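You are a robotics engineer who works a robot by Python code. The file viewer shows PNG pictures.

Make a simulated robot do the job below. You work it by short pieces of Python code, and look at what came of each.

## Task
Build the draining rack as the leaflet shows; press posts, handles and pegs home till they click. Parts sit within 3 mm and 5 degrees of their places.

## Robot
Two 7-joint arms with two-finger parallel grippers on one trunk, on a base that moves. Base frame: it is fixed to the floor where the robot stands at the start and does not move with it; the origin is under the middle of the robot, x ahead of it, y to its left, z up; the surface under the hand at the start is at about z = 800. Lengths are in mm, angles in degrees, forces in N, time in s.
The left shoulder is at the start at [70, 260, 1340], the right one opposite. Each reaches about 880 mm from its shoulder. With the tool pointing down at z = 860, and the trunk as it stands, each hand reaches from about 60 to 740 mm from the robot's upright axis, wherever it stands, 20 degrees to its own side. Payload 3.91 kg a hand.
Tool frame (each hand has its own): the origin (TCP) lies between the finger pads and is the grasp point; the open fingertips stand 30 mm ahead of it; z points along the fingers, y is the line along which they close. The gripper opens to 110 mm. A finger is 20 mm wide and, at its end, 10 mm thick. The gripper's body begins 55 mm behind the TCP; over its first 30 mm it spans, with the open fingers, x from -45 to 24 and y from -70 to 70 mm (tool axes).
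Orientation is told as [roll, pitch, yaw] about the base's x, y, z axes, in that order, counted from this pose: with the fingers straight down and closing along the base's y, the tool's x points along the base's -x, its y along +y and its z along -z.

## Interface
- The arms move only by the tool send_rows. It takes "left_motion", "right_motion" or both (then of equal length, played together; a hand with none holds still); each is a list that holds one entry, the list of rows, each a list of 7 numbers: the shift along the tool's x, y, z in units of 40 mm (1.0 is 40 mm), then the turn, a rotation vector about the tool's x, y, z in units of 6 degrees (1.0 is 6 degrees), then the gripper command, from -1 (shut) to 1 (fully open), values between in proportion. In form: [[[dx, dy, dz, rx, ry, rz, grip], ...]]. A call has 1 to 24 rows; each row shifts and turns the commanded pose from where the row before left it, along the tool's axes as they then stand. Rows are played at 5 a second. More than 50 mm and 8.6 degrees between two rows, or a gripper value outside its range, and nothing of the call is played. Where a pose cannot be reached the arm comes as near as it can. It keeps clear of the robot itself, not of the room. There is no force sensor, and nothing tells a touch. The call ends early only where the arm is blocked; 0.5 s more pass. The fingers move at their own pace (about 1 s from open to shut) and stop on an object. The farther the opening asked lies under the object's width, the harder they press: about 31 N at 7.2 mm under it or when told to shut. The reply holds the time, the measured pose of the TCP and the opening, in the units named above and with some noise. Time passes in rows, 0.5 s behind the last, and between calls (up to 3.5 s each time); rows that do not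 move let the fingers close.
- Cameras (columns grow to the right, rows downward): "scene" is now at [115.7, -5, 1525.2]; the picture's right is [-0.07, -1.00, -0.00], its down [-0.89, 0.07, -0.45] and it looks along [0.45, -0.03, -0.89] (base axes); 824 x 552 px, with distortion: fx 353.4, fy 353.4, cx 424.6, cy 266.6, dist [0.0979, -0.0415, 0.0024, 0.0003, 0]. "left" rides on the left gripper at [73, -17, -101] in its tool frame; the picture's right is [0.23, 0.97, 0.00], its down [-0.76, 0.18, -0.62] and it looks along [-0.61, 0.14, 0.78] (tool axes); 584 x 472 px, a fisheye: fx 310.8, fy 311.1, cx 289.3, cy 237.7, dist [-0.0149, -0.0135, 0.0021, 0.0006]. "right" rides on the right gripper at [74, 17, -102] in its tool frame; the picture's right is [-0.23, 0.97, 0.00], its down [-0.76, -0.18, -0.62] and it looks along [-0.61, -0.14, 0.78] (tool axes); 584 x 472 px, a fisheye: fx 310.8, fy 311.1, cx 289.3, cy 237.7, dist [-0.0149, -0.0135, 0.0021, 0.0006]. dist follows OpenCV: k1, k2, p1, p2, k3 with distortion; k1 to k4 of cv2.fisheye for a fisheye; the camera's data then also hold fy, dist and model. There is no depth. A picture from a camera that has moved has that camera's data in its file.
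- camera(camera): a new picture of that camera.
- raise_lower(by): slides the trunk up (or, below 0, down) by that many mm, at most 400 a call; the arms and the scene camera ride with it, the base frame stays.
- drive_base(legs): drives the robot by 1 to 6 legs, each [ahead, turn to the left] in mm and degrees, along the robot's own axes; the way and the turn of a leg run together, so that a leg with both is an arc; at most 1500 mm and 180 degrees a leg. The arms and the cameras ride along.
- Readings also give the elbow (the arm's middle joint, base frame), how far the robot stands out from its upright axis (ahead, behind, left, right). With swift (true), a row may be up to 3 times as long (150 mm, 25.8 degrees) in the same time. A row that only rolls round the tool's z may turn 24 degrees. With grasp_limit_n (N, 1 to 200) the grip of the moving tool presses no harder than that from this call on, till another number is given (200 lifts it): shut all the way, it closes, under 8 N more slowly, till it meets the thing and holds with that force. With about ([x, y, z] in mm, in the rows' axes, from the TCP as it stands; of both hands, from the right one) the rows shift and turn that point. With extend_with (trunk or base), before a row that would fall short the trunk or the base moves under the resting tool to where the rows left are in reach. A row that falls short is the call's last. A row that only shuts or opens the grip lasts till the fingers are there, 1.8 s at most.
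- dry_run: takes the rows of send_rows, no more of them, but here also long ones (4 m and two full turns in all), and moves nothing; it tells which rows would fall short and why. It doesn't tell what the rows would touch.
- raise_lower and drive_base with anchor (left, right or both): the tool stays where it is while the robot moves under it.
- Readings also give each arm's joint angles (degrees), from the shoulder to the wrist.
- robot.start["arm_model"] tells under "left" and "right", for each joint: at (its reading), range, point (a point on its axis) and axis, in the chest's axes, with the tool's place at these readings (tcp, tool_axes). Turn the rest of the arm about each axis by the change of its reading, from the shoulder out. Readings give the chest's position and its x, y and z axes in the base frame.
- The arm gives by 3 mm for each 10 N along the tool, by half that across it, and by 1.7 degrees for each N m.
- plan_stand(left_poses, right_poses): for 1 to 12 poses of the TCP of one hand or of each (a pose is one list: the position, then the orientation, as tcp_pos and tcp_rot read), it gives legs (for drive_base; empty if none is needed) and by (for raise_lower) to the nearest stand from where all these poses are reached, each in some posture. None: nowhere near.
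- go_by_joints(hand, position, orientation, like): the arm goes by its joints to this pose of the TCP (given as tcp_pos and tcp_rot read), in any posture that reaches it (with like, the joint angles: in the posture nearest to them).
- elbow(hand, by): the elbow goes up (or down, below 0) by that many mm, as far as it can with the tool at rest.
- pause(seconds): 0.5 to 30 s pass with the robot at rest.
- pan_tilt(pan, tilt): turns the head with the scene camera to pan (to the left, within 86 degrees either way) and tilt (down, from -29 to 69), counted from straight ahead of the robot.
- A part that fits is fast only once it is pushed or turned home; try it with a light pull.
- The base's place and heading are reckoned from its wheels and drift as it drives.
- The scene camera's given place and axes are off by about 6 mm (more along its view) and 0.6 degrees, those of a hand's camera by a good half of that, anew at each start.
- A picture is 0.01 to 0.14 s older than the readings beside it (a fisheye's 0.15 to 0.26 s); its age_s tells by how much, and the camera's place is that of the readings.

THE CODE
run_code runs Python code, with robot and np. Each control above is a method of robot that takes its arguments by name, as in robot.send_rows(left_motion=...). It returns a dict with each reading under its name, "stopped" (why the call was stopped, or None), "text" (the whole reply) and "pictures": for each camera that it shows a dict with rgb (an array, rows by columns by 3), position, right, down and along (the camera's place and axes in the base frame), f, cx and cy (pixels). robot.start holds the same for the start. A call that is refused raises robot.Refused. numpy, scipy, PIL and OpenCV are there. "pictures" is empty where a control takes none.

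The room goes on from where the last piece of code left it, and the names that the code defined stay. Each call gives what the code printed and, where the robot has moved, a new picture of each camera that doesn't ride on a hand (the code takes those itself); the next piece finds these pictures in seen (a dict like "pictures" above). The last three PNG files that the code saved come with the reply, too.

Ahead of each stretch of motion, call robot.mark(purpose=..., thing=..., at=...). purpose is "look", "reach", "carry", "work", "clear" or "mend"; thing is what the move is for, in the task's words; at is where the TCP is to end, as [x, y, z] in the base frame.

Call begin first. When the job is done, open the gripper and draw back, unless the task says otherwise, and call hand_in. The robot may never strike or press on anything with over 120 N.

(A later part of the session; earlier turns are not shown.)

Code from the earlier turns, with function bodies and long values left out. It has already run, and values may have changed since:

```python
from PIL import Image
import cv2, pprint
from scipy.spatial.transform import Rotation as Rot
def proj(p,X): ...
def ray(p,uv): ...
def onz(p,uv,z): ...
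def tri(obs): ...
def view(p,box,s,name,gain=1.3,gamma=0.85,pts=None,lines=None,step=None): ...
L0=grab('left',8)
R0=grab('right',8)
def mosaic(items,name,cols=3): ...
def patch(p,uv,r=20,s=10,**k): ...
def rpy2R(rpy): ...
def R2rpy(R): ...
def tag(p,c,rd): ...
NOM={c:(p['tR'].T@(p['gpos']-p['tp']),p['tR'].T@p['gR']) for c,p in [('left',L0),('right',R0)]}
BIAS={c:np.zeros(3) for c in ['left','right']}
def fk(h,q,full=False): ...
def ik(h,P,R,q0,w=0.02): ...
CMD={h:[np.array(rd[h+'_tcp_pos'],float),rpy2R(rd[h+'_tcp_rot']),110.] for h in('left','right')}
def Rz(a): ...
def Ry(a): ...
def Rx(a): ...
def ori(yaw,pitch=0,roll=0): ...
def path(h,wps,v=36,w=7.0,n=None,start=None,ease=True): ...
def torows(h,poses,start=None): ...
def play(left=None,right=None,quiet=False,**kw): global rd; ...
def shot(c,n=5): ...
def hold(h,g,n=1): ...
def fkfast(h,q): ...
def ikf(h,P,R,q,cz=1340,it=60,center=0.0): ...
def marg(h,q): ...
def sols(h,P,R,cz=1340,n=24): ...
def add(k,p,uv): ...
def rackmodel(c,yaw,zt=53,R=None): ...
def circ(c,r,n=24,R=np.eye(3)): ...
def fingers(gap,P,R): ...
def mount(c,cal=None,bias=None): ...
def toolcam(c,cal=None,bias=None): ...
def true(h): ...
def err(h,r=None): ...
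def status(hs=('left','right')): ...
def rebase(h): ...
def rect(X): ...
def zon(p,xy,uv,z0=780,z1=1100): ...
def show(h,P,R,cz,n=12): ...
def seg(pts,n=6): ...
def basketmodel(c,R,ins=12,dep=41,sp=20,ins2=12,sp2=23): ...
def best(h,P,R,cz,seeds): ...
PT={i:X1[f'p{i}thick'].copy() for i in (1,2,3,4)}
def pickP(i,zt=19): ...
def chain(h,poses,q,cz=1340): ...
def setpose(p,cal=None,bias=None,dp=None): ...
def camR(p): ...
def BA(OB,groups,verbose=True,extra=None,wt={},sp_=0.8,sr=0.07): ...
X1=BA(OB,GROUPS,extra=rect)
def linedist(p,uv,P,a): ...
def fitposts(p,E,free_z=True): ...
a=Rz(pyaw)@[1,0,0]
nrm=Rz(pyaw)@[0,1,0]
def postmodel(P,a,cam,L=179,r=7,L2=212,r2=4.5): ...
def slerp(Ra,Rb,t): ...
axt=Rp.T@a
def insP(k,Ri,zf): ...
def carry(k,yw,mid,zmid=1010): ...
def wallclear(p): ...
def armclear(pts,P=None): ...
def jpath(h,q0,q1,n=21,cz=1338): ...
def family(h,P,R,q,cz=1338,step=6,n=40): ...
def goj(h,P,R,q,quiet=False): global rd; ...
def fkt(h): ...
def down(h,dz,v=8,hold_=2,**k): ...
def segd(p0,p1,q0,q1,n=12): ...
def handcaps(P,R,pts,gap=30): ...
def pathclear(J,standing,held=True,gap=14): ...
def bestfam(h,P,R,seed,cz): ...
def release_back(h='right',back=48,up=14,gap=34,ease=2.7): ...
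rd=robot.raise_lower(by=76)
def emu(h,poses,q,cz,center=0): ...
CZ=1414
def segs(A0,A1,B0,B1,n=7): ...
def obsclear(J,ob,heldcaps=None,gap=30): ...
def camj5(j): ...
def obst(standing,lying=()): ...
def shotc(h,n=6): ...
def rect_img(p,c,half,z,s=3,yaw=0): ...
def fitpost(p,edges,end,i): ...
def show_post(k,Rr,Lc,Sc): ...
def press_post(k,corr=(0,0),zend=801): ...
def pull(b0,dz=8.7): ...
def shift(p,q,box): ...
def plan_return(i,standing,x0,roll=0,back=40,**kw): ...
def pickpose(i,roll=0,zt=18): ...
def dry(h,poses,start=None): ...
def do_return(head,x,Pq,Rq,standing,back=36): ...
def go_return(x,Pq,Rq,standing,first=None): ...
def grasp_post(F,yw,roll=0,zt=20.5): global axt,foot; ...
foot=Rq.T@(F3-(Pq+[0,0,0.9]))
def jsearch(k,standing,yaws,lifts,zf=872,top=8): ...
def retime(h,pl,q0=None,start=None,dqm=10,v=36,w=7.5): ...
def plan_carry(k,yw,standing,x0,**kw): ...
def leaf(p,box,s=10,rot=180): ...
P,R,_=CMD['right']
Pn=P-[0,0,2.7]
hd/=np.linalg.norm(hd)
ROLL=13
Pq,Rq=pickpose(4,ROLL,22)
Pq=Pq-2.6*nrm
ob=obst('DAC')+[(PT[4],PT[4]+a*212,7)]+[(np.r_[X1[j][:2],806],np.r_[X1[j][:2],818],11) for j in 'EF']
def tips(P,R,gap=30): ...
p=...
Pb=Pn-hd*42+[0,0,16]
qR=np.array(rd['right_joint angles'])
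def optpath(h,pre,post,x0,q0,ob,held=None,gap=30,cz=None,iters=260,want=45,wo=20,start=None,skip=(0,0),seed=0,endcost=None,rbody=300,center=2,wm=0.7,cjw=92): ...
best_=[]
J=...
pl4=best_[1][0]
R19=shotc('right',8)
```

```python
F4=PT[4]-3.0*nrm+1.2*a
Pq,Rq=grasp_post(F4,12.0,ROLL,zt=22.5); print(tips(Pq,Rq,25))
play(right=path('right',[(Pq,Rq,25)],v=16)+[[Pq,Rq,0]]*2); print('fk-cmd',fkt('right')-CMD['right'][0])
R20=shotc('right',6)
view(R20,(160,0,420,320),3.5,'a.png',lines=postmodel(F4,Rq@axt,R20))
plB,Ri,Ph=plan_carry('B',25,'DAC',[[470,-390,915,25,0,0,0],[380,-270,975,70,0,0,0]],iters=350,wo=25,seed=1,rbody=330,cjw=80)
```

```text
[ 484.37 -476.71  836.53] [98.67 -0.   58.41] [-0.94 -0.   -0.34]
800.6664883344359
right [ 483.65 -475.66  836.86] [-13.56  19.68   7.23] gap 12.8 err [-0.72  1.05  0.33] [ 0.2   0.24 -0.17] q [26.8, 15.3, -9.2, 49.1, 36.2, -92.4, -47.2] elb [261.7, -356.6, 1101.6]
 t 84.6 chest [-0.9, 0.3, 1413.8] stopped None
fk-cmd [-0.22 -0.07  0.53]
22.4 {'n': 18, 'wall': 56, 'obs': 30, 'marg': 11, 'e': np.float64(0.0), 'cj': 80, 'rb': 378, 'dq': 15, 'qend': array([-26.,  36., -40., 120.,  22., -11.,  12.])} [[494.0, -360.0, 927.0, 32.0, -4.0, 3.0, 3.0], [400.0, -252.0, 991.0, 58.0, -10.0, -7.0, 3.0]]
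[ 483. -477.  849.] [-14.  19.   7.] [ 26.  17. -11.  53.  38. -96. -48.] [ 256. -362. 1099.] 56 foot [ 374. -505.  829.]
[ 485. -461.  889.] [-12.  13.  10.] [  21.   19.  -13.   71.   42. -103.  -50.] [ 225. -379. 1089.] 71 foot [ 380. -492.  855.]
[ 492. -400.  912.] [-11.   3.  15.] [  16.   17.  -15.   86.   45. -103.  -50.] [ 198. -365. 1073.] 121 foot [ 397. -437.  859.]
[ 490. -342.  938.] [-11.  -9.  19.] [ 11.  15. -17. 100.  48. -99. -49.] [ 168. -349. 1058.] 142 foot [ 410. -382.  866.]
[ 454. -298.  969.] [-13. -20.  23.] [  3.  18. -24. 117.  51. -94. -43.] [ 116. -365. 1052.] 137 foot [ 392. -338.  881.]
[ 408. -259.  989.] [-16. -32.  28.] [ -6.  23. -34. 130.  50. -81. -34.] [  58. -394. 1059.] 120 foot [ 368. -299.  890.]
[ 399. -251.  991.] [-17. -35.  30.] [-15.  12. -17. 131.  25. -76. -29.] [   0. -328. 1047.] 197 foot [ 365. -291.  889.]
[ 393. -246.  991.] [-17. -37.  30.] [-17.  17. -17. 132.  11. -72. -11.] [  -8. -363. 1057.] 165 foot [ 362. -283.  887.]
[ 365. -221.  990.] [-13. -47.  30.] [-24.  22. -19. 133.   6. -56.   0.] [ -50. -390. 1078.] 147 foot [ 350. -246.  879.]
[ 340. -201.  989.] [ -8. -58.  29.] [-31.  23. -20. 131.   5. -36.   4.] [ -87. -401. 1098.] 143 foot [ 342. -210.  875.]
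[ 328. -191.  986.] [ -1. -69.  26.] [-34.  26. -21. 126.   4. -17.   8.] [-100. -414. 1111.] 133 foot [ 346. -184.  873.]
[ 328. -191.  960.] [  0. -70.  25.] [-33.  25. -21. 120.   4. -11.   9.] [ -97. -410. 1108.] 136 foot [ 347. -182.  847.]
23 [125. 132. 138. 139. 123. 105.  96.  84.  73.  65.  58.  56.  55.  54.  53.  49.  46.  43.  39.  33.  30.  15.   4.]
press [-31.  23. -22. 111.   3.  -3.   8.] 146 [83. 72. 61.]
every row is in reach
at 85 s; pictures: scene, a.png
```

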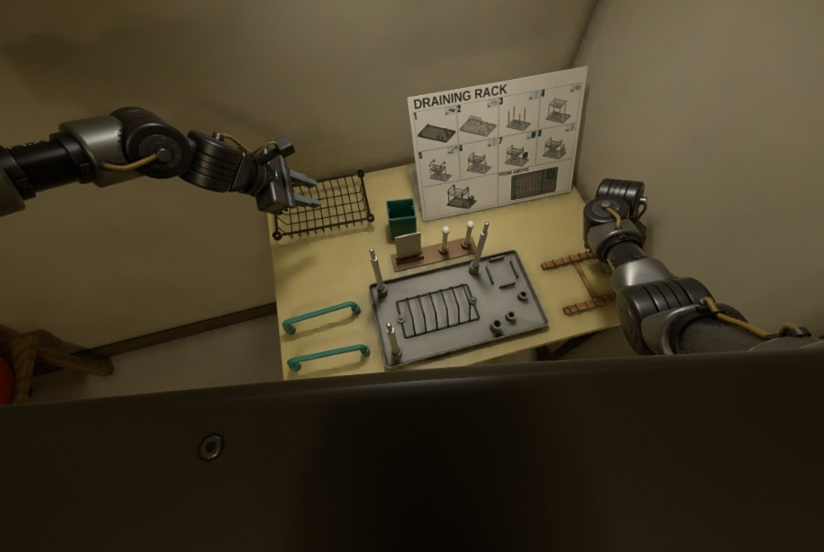

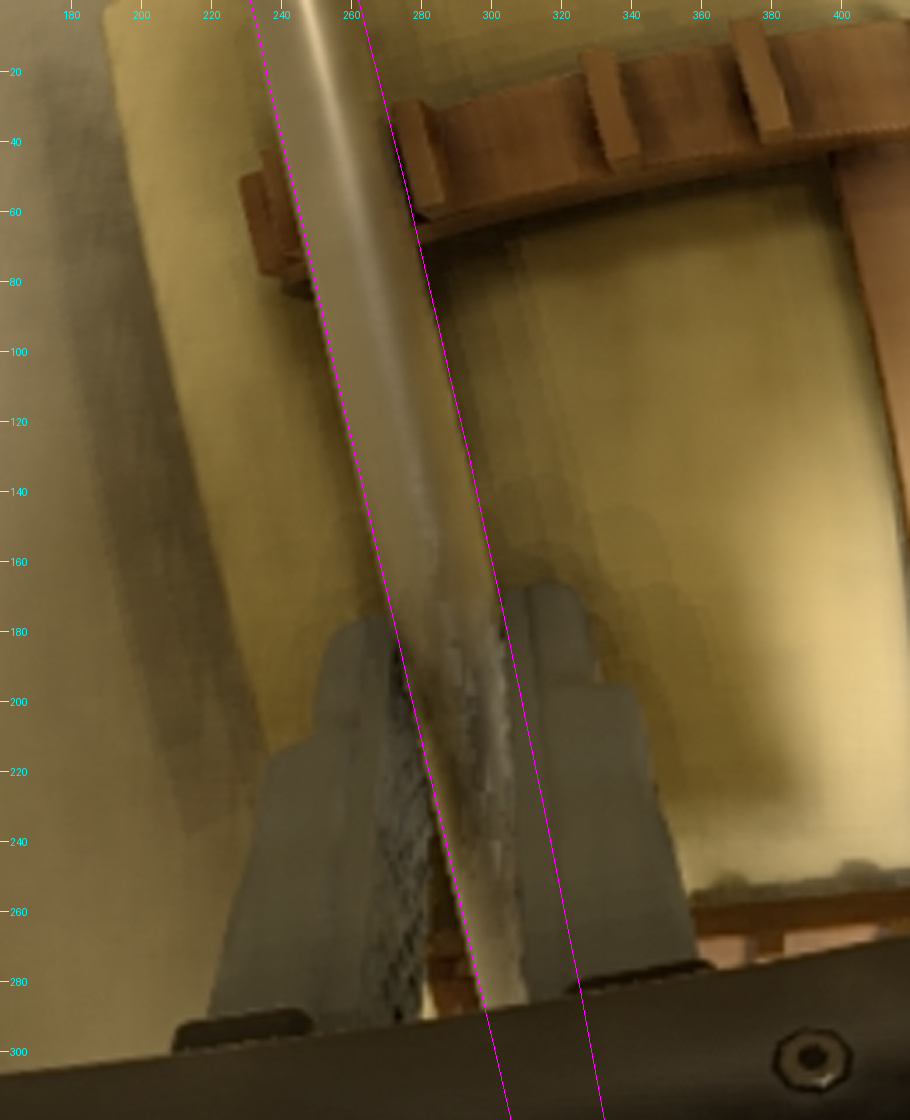

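```python
robot.mark(purpose='carry',thing='post',at=insP('B',Ri,806.5).tolist())
play(right=plB+[plB[-1]]); print('fk-cmd',fkt('right')-CMD['right'][0])
rd=robot.pause(seconds=0.5)
R21=shotc('right',8); S14=shot('scene',10); L17=shot('left',6)
show_post('B',R21,None,S14)
up=np.array([0,0,1.])
view(R21,(0,0,584,400),2.5,'c.png',lines=postmodel(R21['tp']+R21['tR']@foot,up,R21)+sum([postmodel(np.r_[X1[k][:2],806.3],up,R21) for k in 'CD'],[]),pts=proj(R21,[X1[k] for k in ('s1','s2','E','F')]))
view(S14,(350,205,560,375),7,'b.png',lines=sum([postmodel(np.r_[X1[k][:2],806.3],up,S14) for k in 'ACD'],[]),pts=proj(S14,[X1[k] for k in ('s1','s2','E','F')]))
```

```text
right [ 326.7  -189.07  957.13] [ -0.36 -70.08  25.39] gap 12.8 err [-1.53  1.86 -2.56] [-0.08 -0.12  0.05] q [-30.2, 30.7, -30.4, 120.3, 13.1, -11.0, 10.1] elb [-72.0, -440.5, 1109.5]
 t 89.6 chest [-1.0, 0.3, 1413.4] stopped None
fk-cmd [-0.95  1.85  0.18]
foot [ 347.39 -181.99  847.  ] socket [ 347.39 -181.99  835.96] axis [  0.   0. 100.]
at 90 s; pictures: scene, a.png, c.png, b.png
```

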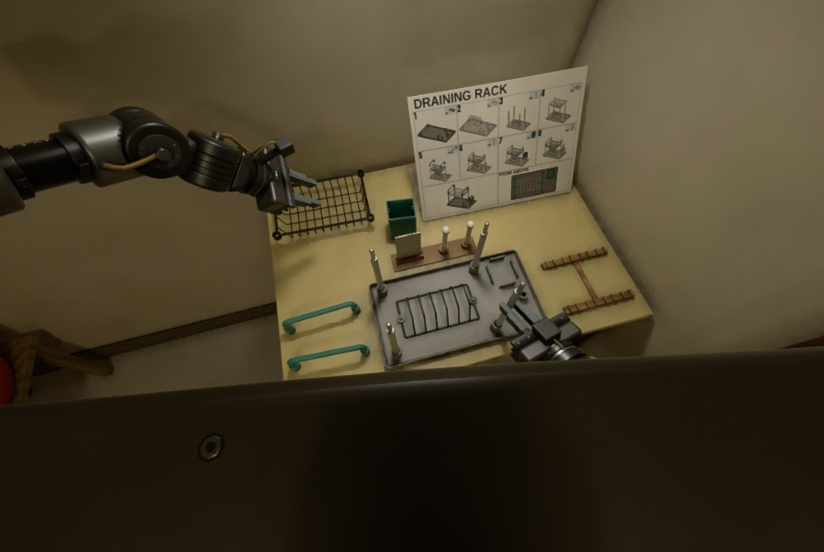

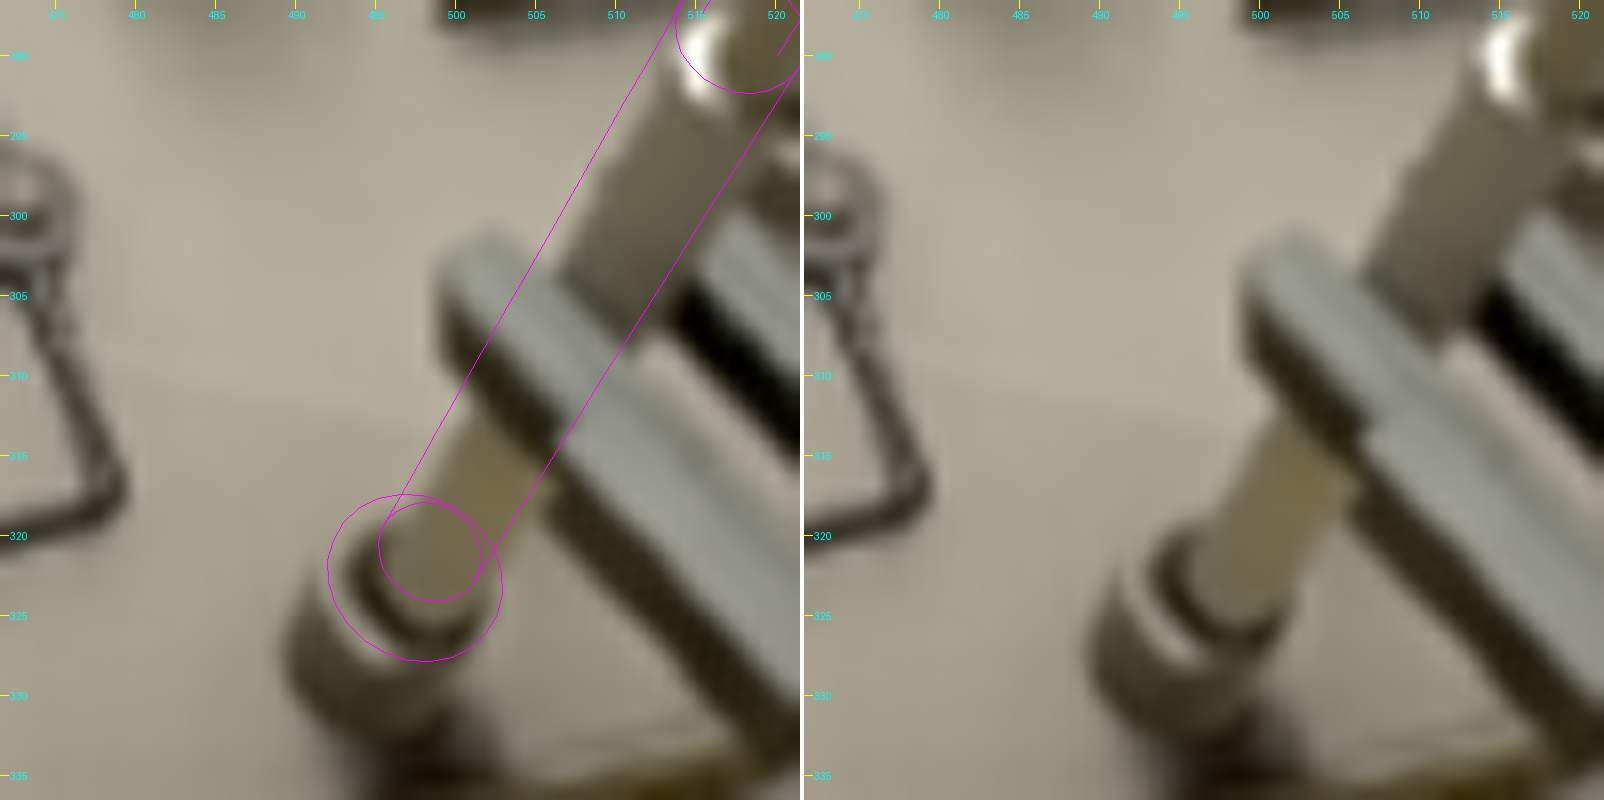

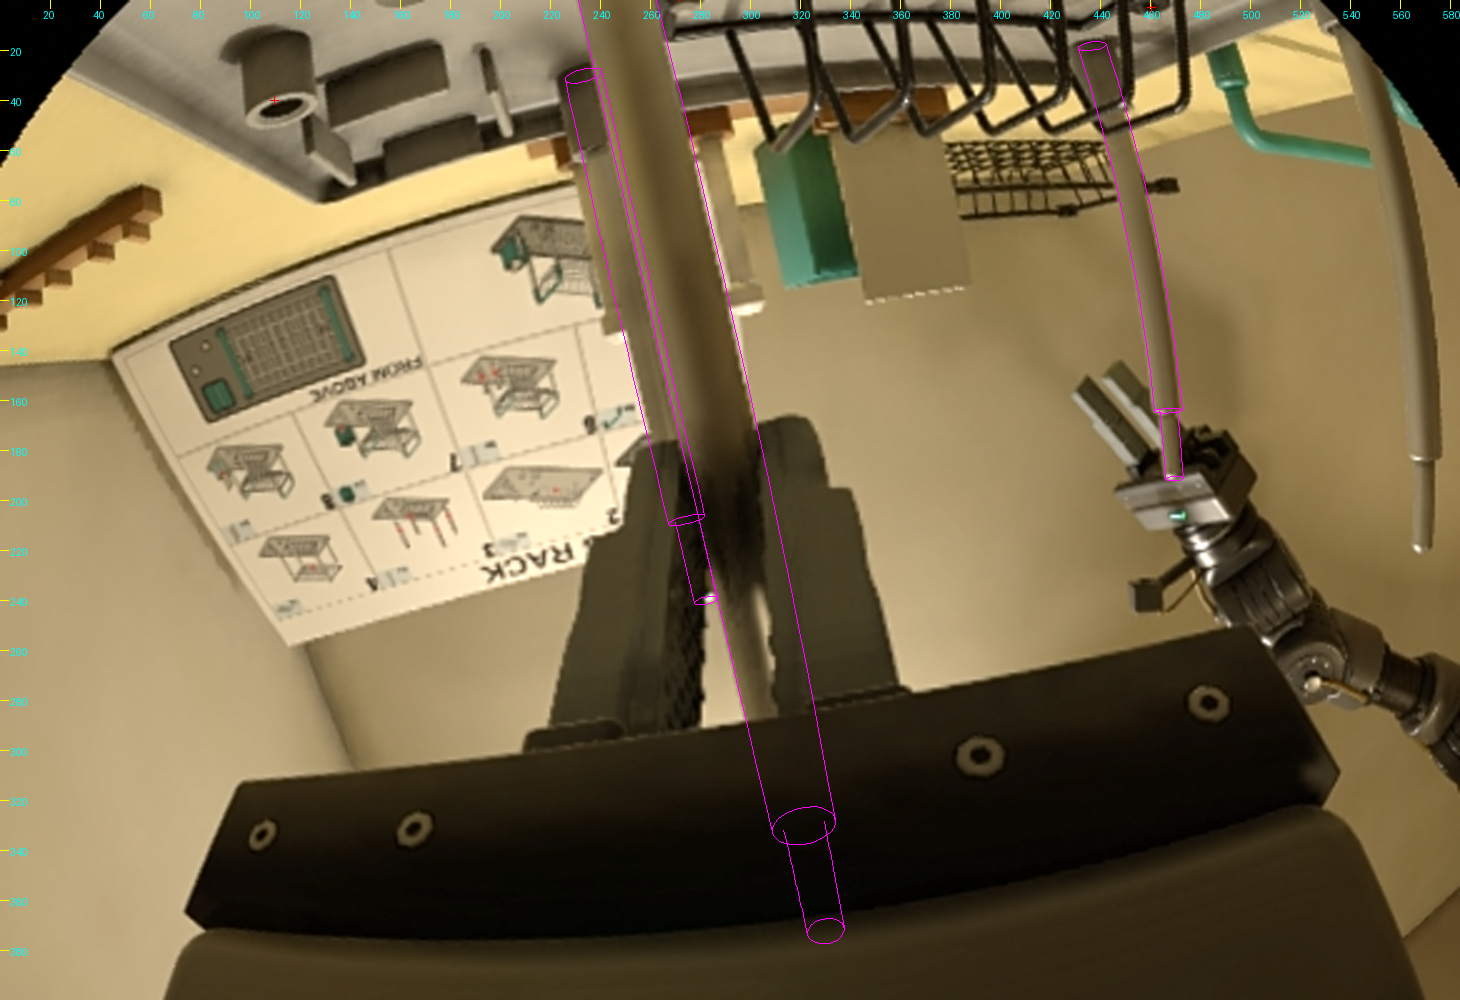

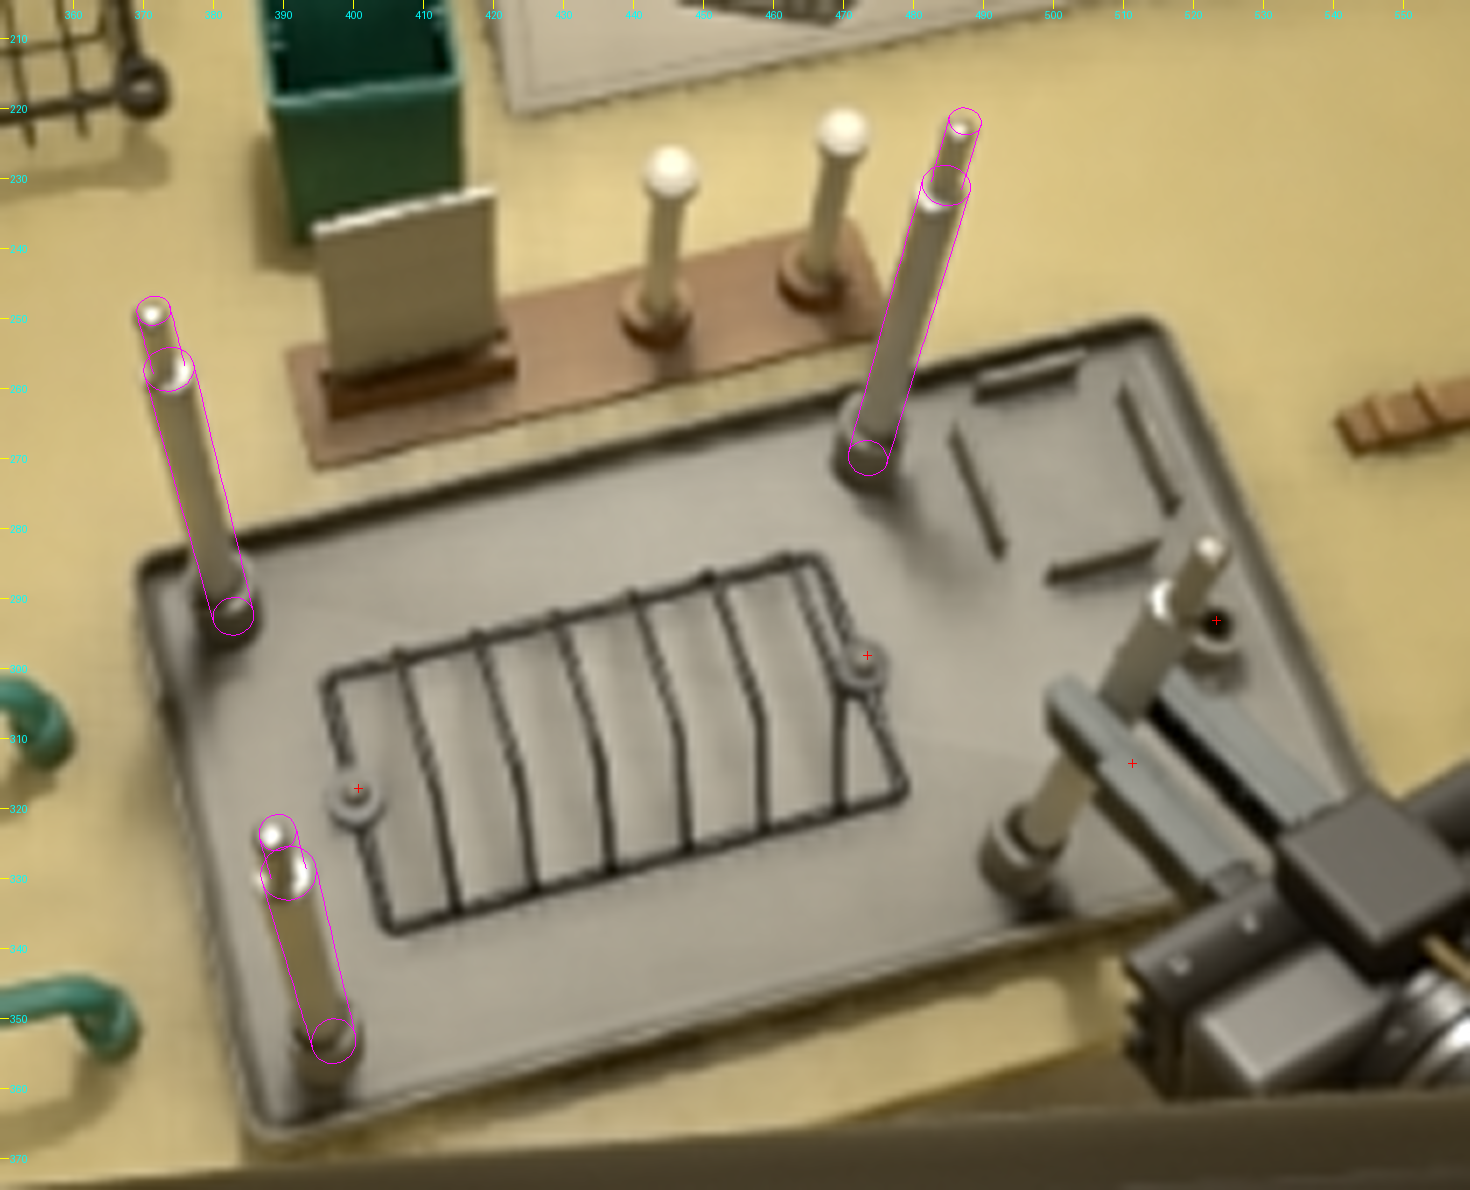

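```python
b0=press_post('B',(1.7,1.3),zend=800.7)
R22=shotc('right',6)
view(R22,(100,0,400,200),4,'a.png',lines=[proj(R22,circ(X1['B'],12))])
g=(fkt('right')-CMD['right'][0]-b0)[2]
if 3<g<9:
    pull(b0,g+3.3); R23=shotc('right',4)
    print('rim shift in hand camera',shift(R22,R23,(226,30,288,62)),'cradle',shift(R22,R23,(10,85,70,130)))
    view(R23,(100,0,400,200),4,'b.png')
```

```text
right [ 327.98 -187.02  917.11] [ -0.39 -70.45  25.44] gap 12.8 err [-1.95  2.61  3.72] [ 0.07 -0.46  0.07] q [-28.2, 28.5, -31.1, 111.4, 12.5, -4.4, 10.8] elb [-66.9, -430.9, 1101.2]
 t 92.2 chest [-1.4, 0.3, 1413.8] stopped None
give [1.01 0.34 5.38]
   reading-cmd [ 0.57  0.33 -1.68] fk-cmd [-0.3   0.46 -1.95]
give [ 0.22 -0.25 -2.2 ]
rim shift in hand camera [-0.11 -0.32] cradle [-0.15 -0.54]
at 93 s; pictures: scene, a.png, b.png
```

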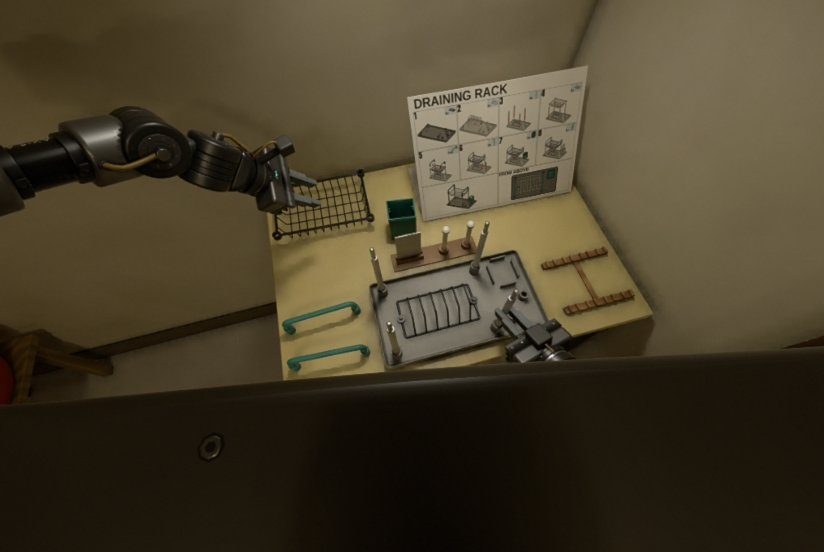

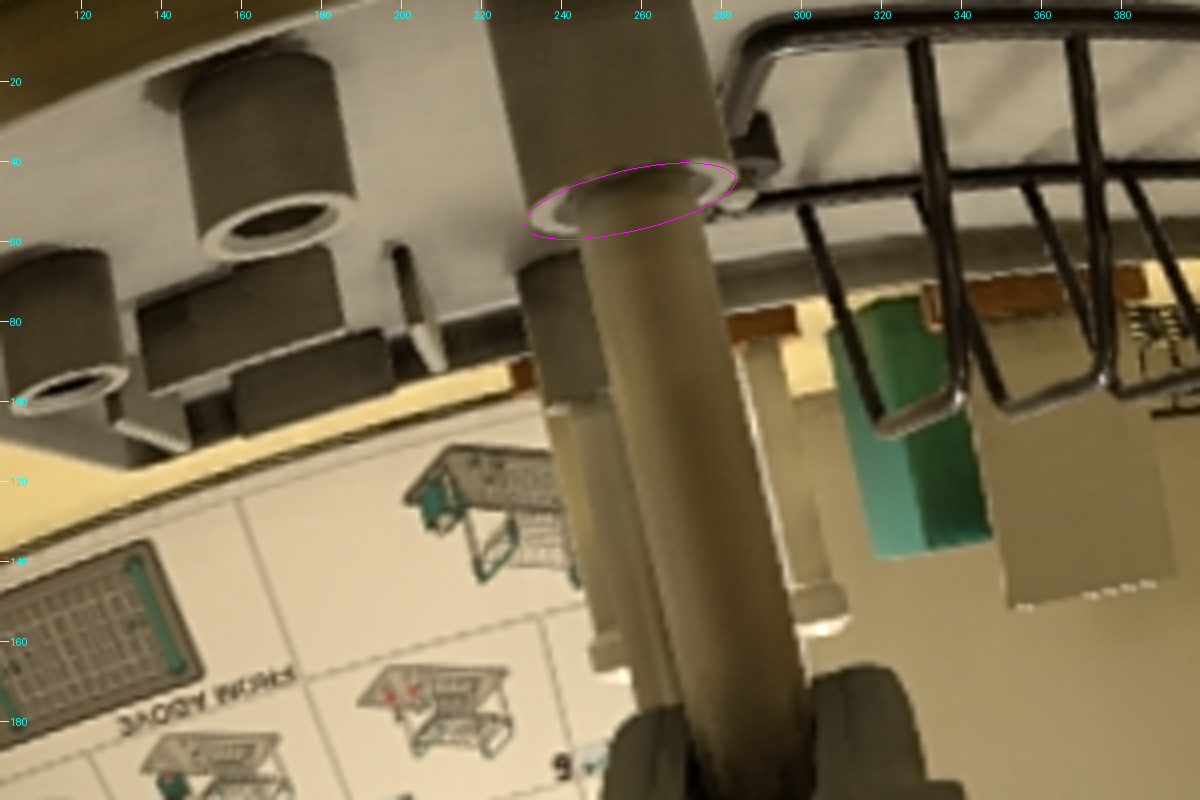

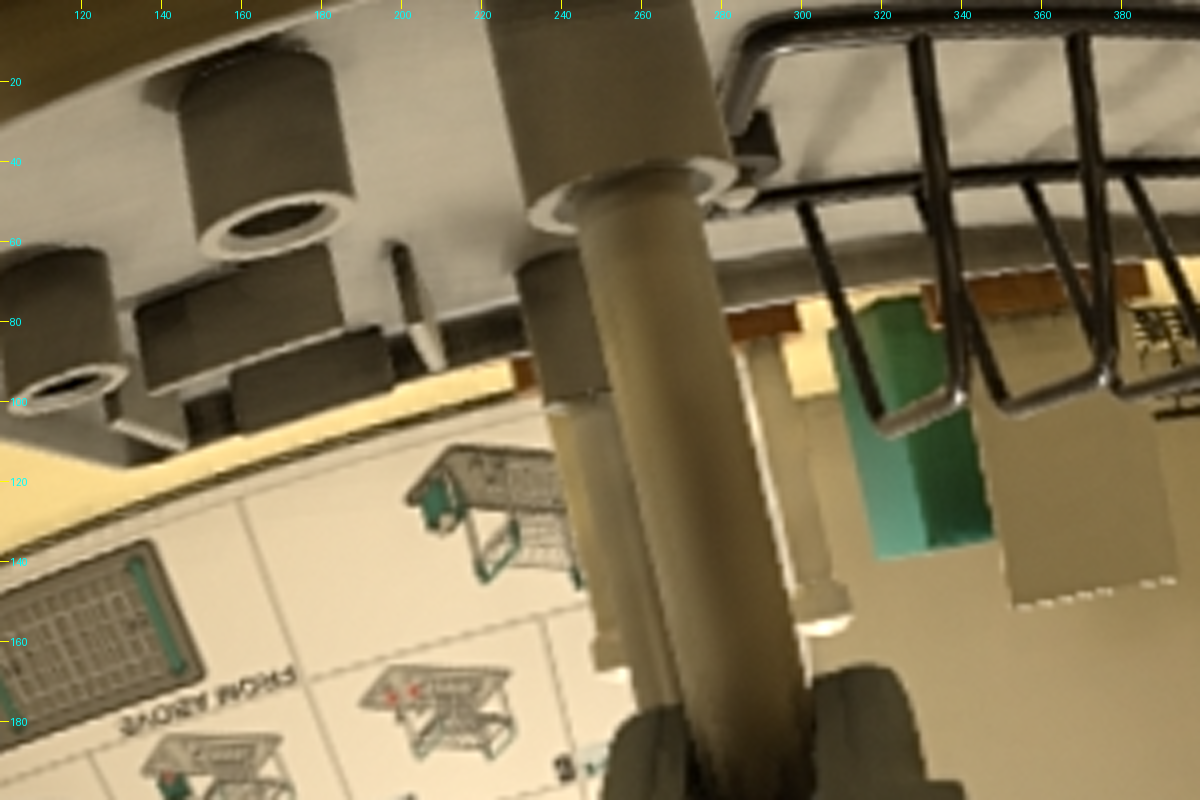

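```python
P,R,_=CMD['right']; Pn=P-[0,0,3.0]; hd=R[:,2].copy(); hd[2]=0; hd/=np.linalg.norm(hd); qR=np.array(rd['right_joint angles'])
def fakecam(h,P,R):
    p=dict(L0 if h=='left' else R0); p['dp']=np.zeros(6); p['gR']=R@NOM[h][1]; p['gpos']=np.array(P)+R@(NOM[h][0]+BIAS[h]); return setpose(p)
for Pw,yw,pit in (((280,-235,1040),35,-70),((290,-250,1050),45,-62),((310,-265,1050),50,-60)):
    Rw=ori(yw,pit); pl=path('right',[(Pn-hd*45+[0,0,22],R,32),(Pw,Rw,32)],start=[Pn,R,32],v=30); J=emu('right',pl,qR,CZ,3)
    print(Pw,len(pl),J[-1][3].round(0),round(min(armclear(j[2]) for j in J)),J[-1][2][3].round(0),obsclear(J,obst('ABCD'),None,32).round(0),proj(fakecam('right',Pw,Rw),[np.r_[X1[k][:2],1018] for k in 'ABCD']).round(0).tolist()); dry('right',pl)
```

```text
(280, -235, 1040) 8 [-39.  53. -30. 135.  16.  -9.  18.] -12 [ -59. -554. 1211.] [ 4. 12. 28. 35. 39. 43. 45. 46.] [[500.0, 122.0], [302.0, 155.0], [254.0, 159.0], [413.0, 127.0]]
every row is in reach
(290, -250, 1050) 8 [-33.  66. -28. 138.   6. -14.  31.] -69 [   1. -600. 1259.] [ 3. 14. 28. 33. 38. 43. 48. 52.] [[473.0, 140.0], [307.0, 158.0], [240.0, 181.0], [387.0, 156.0]]
every row is in reach
(310, -265, 1050) 9 [-27.  71. -27. 135.  -1. -10.  38.] -89 [  33. -613. 1280.] [ 3. 12. 28. 31. 36. 40. 43. 46. 49.] [[472.0, 148.0], [333.0, 157.0], [245.0, 186.0], [384.0, 165.0]]
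every row is in reach
at 93 s; pictures: scene
```

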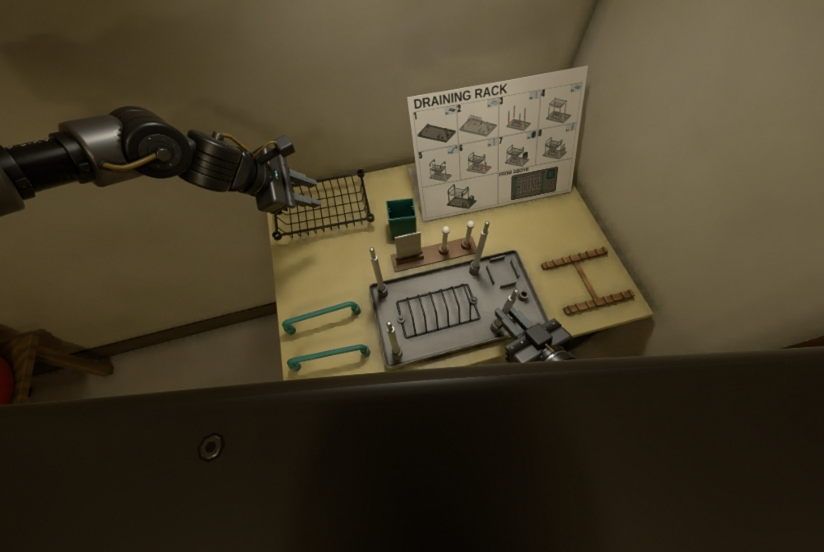

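```python
Rw=ori(22,-76); Pw=Pn-hd*62+[0,6,12]
pl=path('right',[(Pn-hd*38+[0,0,6],R,32),(Pw,Rw,32)],start=[Pn,R,32],v=24); J=emu('right',pl,qR,CZ,3)
print(Pw,len(pl),J[-1][3].round(0),round(min(armclear(j[2]) for j in J)),J[-1][2][3].round(0),obsclear(J,obst('ABCD'),None,32).round(0),proj(fakecam('right',Pw,Rw),[np.r_[X1[k][:2],1018] for k in 'ABCD']).round(0).tolist()); r=dry('right',pl)
assert 'every' in r['text'] and min(armclear(j[2]) for j in J)>50
robot.mark(purpose='clear',thing='post',at=Pw.tolist())
play(right=[[Pn,R,0],[Pn,R,32]]+pl); status(['left']); print('fk-cmd left',fkt('left')-CMD['left'][0])
L18=shot('left',8)
def basketmodel(c,R):
    L=[seg([(-75,-115,-6),(-75,115,-6),(75,115,-6),(75,-115,-6),(-75,-115,-6)],10)]
    for y in (np.arange(10)-4.5)*20: L.append(seg([(-75,y,-6),(-63,y,-46),(63,y,-46),(75,y,-6)]))
    for x in (-45,-15,15,45): L.append(seg([(x,-115,-6),(x,-103,-45),(x,103,-45),(x,115,-6)]))
    for x in(-75,75):
        for y in(-115,115): L.append(circ((x,y,0),5))
    return [l@R.T+c for l in L]
bc=sum(X1[k] for k in('bkNR','bkNL','bkFL','bkFR'))/4; d=X1['bkNL']+X1['bkFL']-X1['bkNR']-X1['bkFR']; byaw=np.degrees(np.arctan2(d[1],d[0]))-90; print(bc,byaw)
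view(L18,(120,60,400,320),5,'a.png',lines=[proj(L18,l) for l in basketmodel(bc,Rz(byaw))])
```

```text
[ 273.74 -209.83  931.08] 5 [-37.  30. -32. 112.  20.   9.  10.] 101 [-111. -438. 1131.] [ 4.  9. 24. 34. 39.] [[536.0, 219.0], [321.0, 291.0], [294.0, 224.0], [457.0, 182.0]]
every row is in reach
right [ 273.07 -208.7   929.61] [ -1.01 -75.96  23.3 ] gap 31.4 err [-0.67  1.13 -1.46] [-0.24 -0.06  0.32] q [-38.0, 29.3, -29.9, 112.4, 17.8, 8.3, 8.7] elb [-115.1, -432.8, 1134.1]
 t 95.2 chest [1.2, -0.3, 1412.8] stopped None
left [ 601.33  209.75 1012.15] [-19.55  31.3   89.85] gap 34.5 err [1.39 2.49 0.63] [ 0.18 -0.09  0.08] q [71.6, 42.0, -98.2, 88.8, -33.2, -4.5, -135.0] elb [355.6, 492.3, 1313.8]
 t 95.2 chest [1.2, -0.3, 1412.8] stopped None
fk-cmd left [ 0.05  1.84 -0.38]
[701.4  225.45 845.88] 10.013870212735824
at 95 s; pictures: scene, a.png
```

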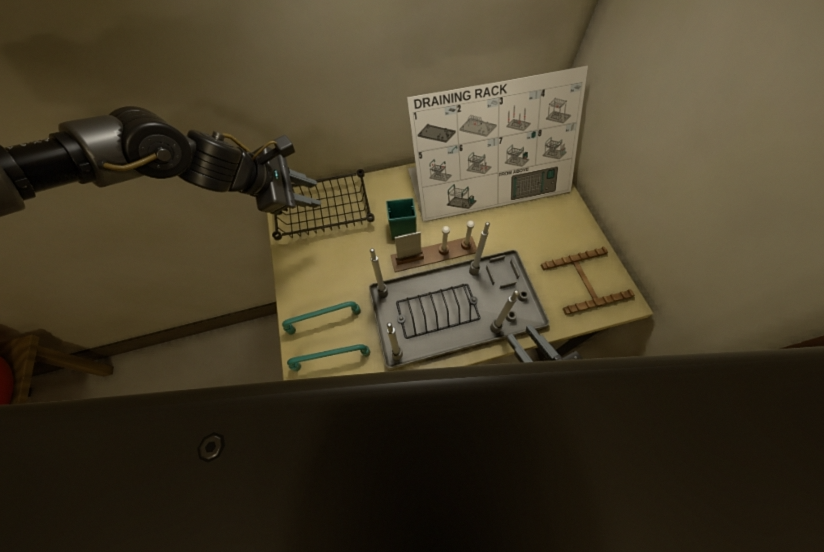

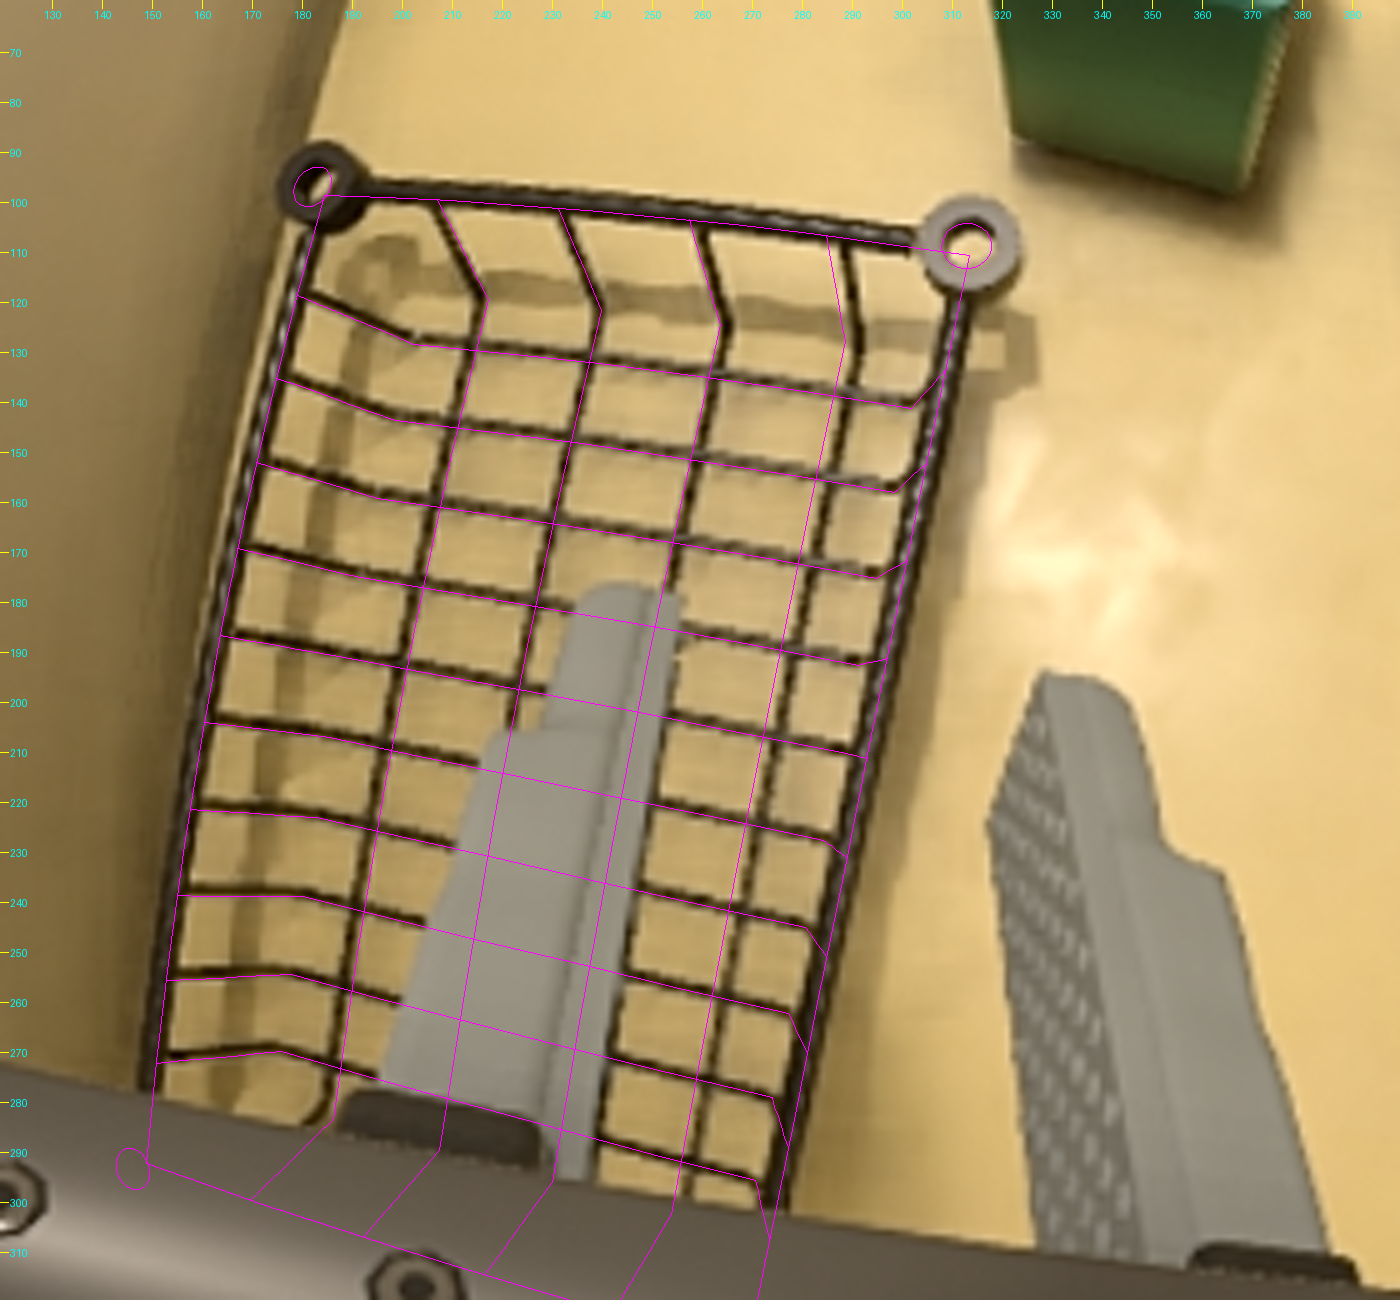

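```python
import inspect
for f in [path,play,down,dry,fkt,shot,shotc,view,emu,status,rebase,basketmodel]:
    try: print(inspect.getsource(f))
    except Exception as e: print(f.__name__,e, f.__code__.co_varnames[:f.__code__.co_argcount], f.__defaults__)
status()
p=shot('scene','S20')
from PIL import Image
Image.fromarray(p['rgb']).resize((1648,1104),Image.LANCZOS).save('S20b.png')
```

```text
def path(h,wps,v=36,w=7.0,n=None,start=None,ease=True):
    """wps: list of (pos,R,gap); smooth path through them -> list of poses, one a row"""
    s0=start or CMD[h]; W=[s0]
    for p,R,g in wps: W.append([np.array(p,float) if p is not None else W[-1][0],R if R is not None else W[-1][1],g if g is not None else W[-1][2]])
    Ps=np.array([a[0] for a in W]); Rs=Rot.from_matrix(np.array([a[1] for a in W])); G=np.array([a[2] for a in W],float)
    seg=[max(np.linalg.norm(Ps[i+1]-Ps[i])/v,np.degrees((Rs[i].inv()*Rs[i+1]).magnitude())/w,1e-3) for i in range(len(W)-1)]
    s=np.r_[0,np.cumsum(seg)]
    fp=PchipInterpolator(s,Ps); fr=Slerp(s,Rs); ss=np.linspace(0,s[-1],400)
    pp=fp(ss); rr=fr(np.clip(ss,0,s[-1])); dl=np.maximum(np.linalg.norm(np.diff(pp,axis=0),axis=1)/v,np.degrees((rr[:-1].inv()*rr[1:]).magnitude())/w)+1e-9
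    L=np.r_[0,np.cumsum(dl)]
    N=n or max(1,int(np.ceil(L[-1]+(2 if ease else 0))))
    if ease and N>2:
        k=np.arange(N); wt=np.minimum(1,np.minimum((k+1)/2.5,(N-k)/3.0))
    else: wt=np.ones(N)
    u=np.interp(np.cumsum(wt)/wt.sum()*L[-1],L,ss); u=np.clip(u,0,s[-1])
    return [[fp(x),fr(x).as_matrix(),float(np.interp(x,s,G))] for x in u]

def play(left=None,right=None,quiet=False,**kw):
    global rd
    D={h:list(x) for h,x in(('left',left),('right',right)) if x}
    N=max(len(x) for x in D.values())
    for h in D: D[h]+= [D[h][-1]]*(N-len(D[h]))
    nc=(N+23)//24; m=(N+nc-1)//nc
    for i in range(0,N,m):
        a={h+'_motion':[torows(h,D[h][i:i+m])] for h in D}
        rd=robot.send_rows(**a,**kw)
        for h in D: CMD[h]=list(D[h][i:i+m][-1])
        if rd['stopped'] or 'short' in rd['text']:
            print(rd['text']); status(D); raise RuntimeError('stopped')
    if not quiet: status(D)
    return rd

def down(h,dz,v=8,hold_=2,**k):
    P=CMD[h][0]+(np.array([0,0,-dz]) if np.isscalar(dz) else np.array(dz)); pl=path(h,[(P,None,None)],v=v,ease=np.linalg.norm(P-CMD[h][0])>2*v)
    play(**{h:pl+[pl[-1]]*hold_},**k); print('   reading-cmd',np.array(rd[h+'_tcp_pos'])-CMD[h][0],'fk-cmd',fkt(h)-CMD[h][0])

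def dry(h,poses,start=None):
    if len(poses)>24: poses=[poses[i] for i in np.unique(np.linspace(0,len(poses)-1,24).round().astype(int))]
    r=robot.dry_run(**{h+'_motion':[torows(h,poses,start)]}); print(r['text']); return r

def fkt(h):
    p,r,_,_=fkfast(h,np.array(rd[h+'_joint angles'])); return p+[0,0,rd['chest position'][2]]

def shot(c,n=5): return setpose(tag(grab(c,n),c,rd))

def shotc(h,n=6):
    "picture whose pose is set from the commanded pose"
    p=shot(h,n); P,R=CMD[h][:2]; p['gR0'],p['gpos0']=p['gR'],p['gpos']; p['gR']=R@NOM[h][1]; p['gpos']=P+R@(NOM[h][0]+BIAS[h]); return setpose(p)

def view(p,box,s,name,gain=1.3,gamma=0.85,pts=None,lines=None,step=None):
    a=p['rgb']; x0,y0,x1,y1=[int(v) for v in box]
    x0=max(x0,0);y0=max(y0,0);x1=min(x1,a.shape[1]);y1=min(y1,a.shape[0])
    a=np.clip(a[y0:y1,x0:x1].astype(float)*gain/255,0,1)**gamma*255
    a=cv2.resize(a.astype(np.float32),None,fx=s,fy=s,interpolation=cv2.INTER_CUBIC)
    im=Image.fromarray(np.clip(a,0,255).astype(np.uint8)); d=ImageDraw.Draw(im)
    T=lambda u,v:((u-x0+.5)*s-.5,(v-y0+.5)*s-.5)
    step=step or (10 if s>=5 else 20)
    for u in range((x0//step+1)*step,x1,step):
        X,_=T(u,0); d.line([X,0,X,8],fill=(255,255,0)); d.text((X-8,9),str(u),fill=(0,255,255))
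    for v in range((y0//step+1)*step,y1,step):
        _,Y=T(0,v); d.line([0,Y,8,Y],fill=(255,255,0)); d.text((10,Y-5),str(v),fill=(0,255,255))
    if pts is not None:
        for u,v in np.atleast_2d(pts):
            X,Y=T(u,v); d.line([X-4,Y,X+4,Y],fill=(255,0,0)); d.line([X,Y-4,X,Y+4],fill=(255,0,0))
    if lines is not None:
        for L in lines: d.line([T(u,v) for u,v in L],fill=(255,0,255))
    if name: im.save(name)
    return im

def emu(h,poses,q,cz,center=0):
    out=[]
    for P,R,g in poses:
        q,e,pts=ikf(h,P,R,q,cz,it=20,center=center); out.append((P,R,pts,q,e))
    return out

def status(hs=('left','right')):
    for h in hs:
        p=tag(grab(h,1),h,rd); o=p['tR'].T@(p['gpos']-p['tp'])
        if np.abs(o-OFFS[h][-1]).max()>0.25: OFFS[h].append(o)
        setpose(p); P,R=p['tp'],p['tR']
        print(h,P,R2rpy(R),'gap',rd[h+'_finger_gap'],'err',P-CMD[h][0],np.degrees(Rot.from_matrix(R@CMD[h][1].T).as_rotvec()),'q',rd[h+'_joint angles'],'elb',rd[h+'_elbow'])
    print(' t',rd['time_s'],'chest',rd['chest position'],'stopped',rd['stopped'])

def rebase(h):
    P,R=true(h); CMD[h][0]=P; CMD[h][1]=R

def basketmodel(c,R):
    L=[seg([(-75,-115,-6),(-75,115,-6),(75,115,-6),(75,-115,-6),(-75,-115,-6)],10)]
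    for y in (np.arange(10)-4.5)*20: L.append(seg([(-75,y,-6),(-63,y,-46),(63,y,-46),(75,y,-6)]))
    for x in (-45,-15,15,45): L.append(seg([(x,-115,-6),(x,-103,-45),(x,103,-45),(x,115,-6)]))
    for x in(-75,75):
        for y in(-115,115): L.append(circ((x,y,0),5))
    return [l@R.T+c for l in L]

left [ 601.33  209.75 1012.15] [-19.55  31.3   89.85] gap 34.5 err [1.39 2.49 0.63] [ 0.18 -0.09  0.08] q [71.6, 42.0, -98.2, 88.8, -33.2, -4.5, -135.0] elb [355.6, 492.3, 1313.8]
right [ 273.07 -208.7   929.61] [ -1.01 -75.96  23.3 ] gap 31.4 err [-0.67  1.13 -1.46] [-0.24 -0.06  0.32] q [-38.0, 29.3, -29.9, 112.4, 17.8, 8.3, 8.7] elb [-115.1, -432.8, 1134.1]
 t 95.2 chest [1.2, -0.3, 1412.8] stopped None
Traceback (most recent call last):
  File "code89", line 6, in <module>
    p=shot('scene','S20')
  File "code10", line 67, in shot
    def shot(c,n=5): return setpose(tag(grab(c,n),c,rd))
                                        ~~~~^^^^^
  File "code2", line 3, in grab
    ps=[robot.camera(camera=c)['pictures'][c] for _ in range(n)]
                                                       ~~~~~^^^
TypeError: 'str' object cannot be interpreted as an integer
at 95 s; pictures: none, as the robot has not moved
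```

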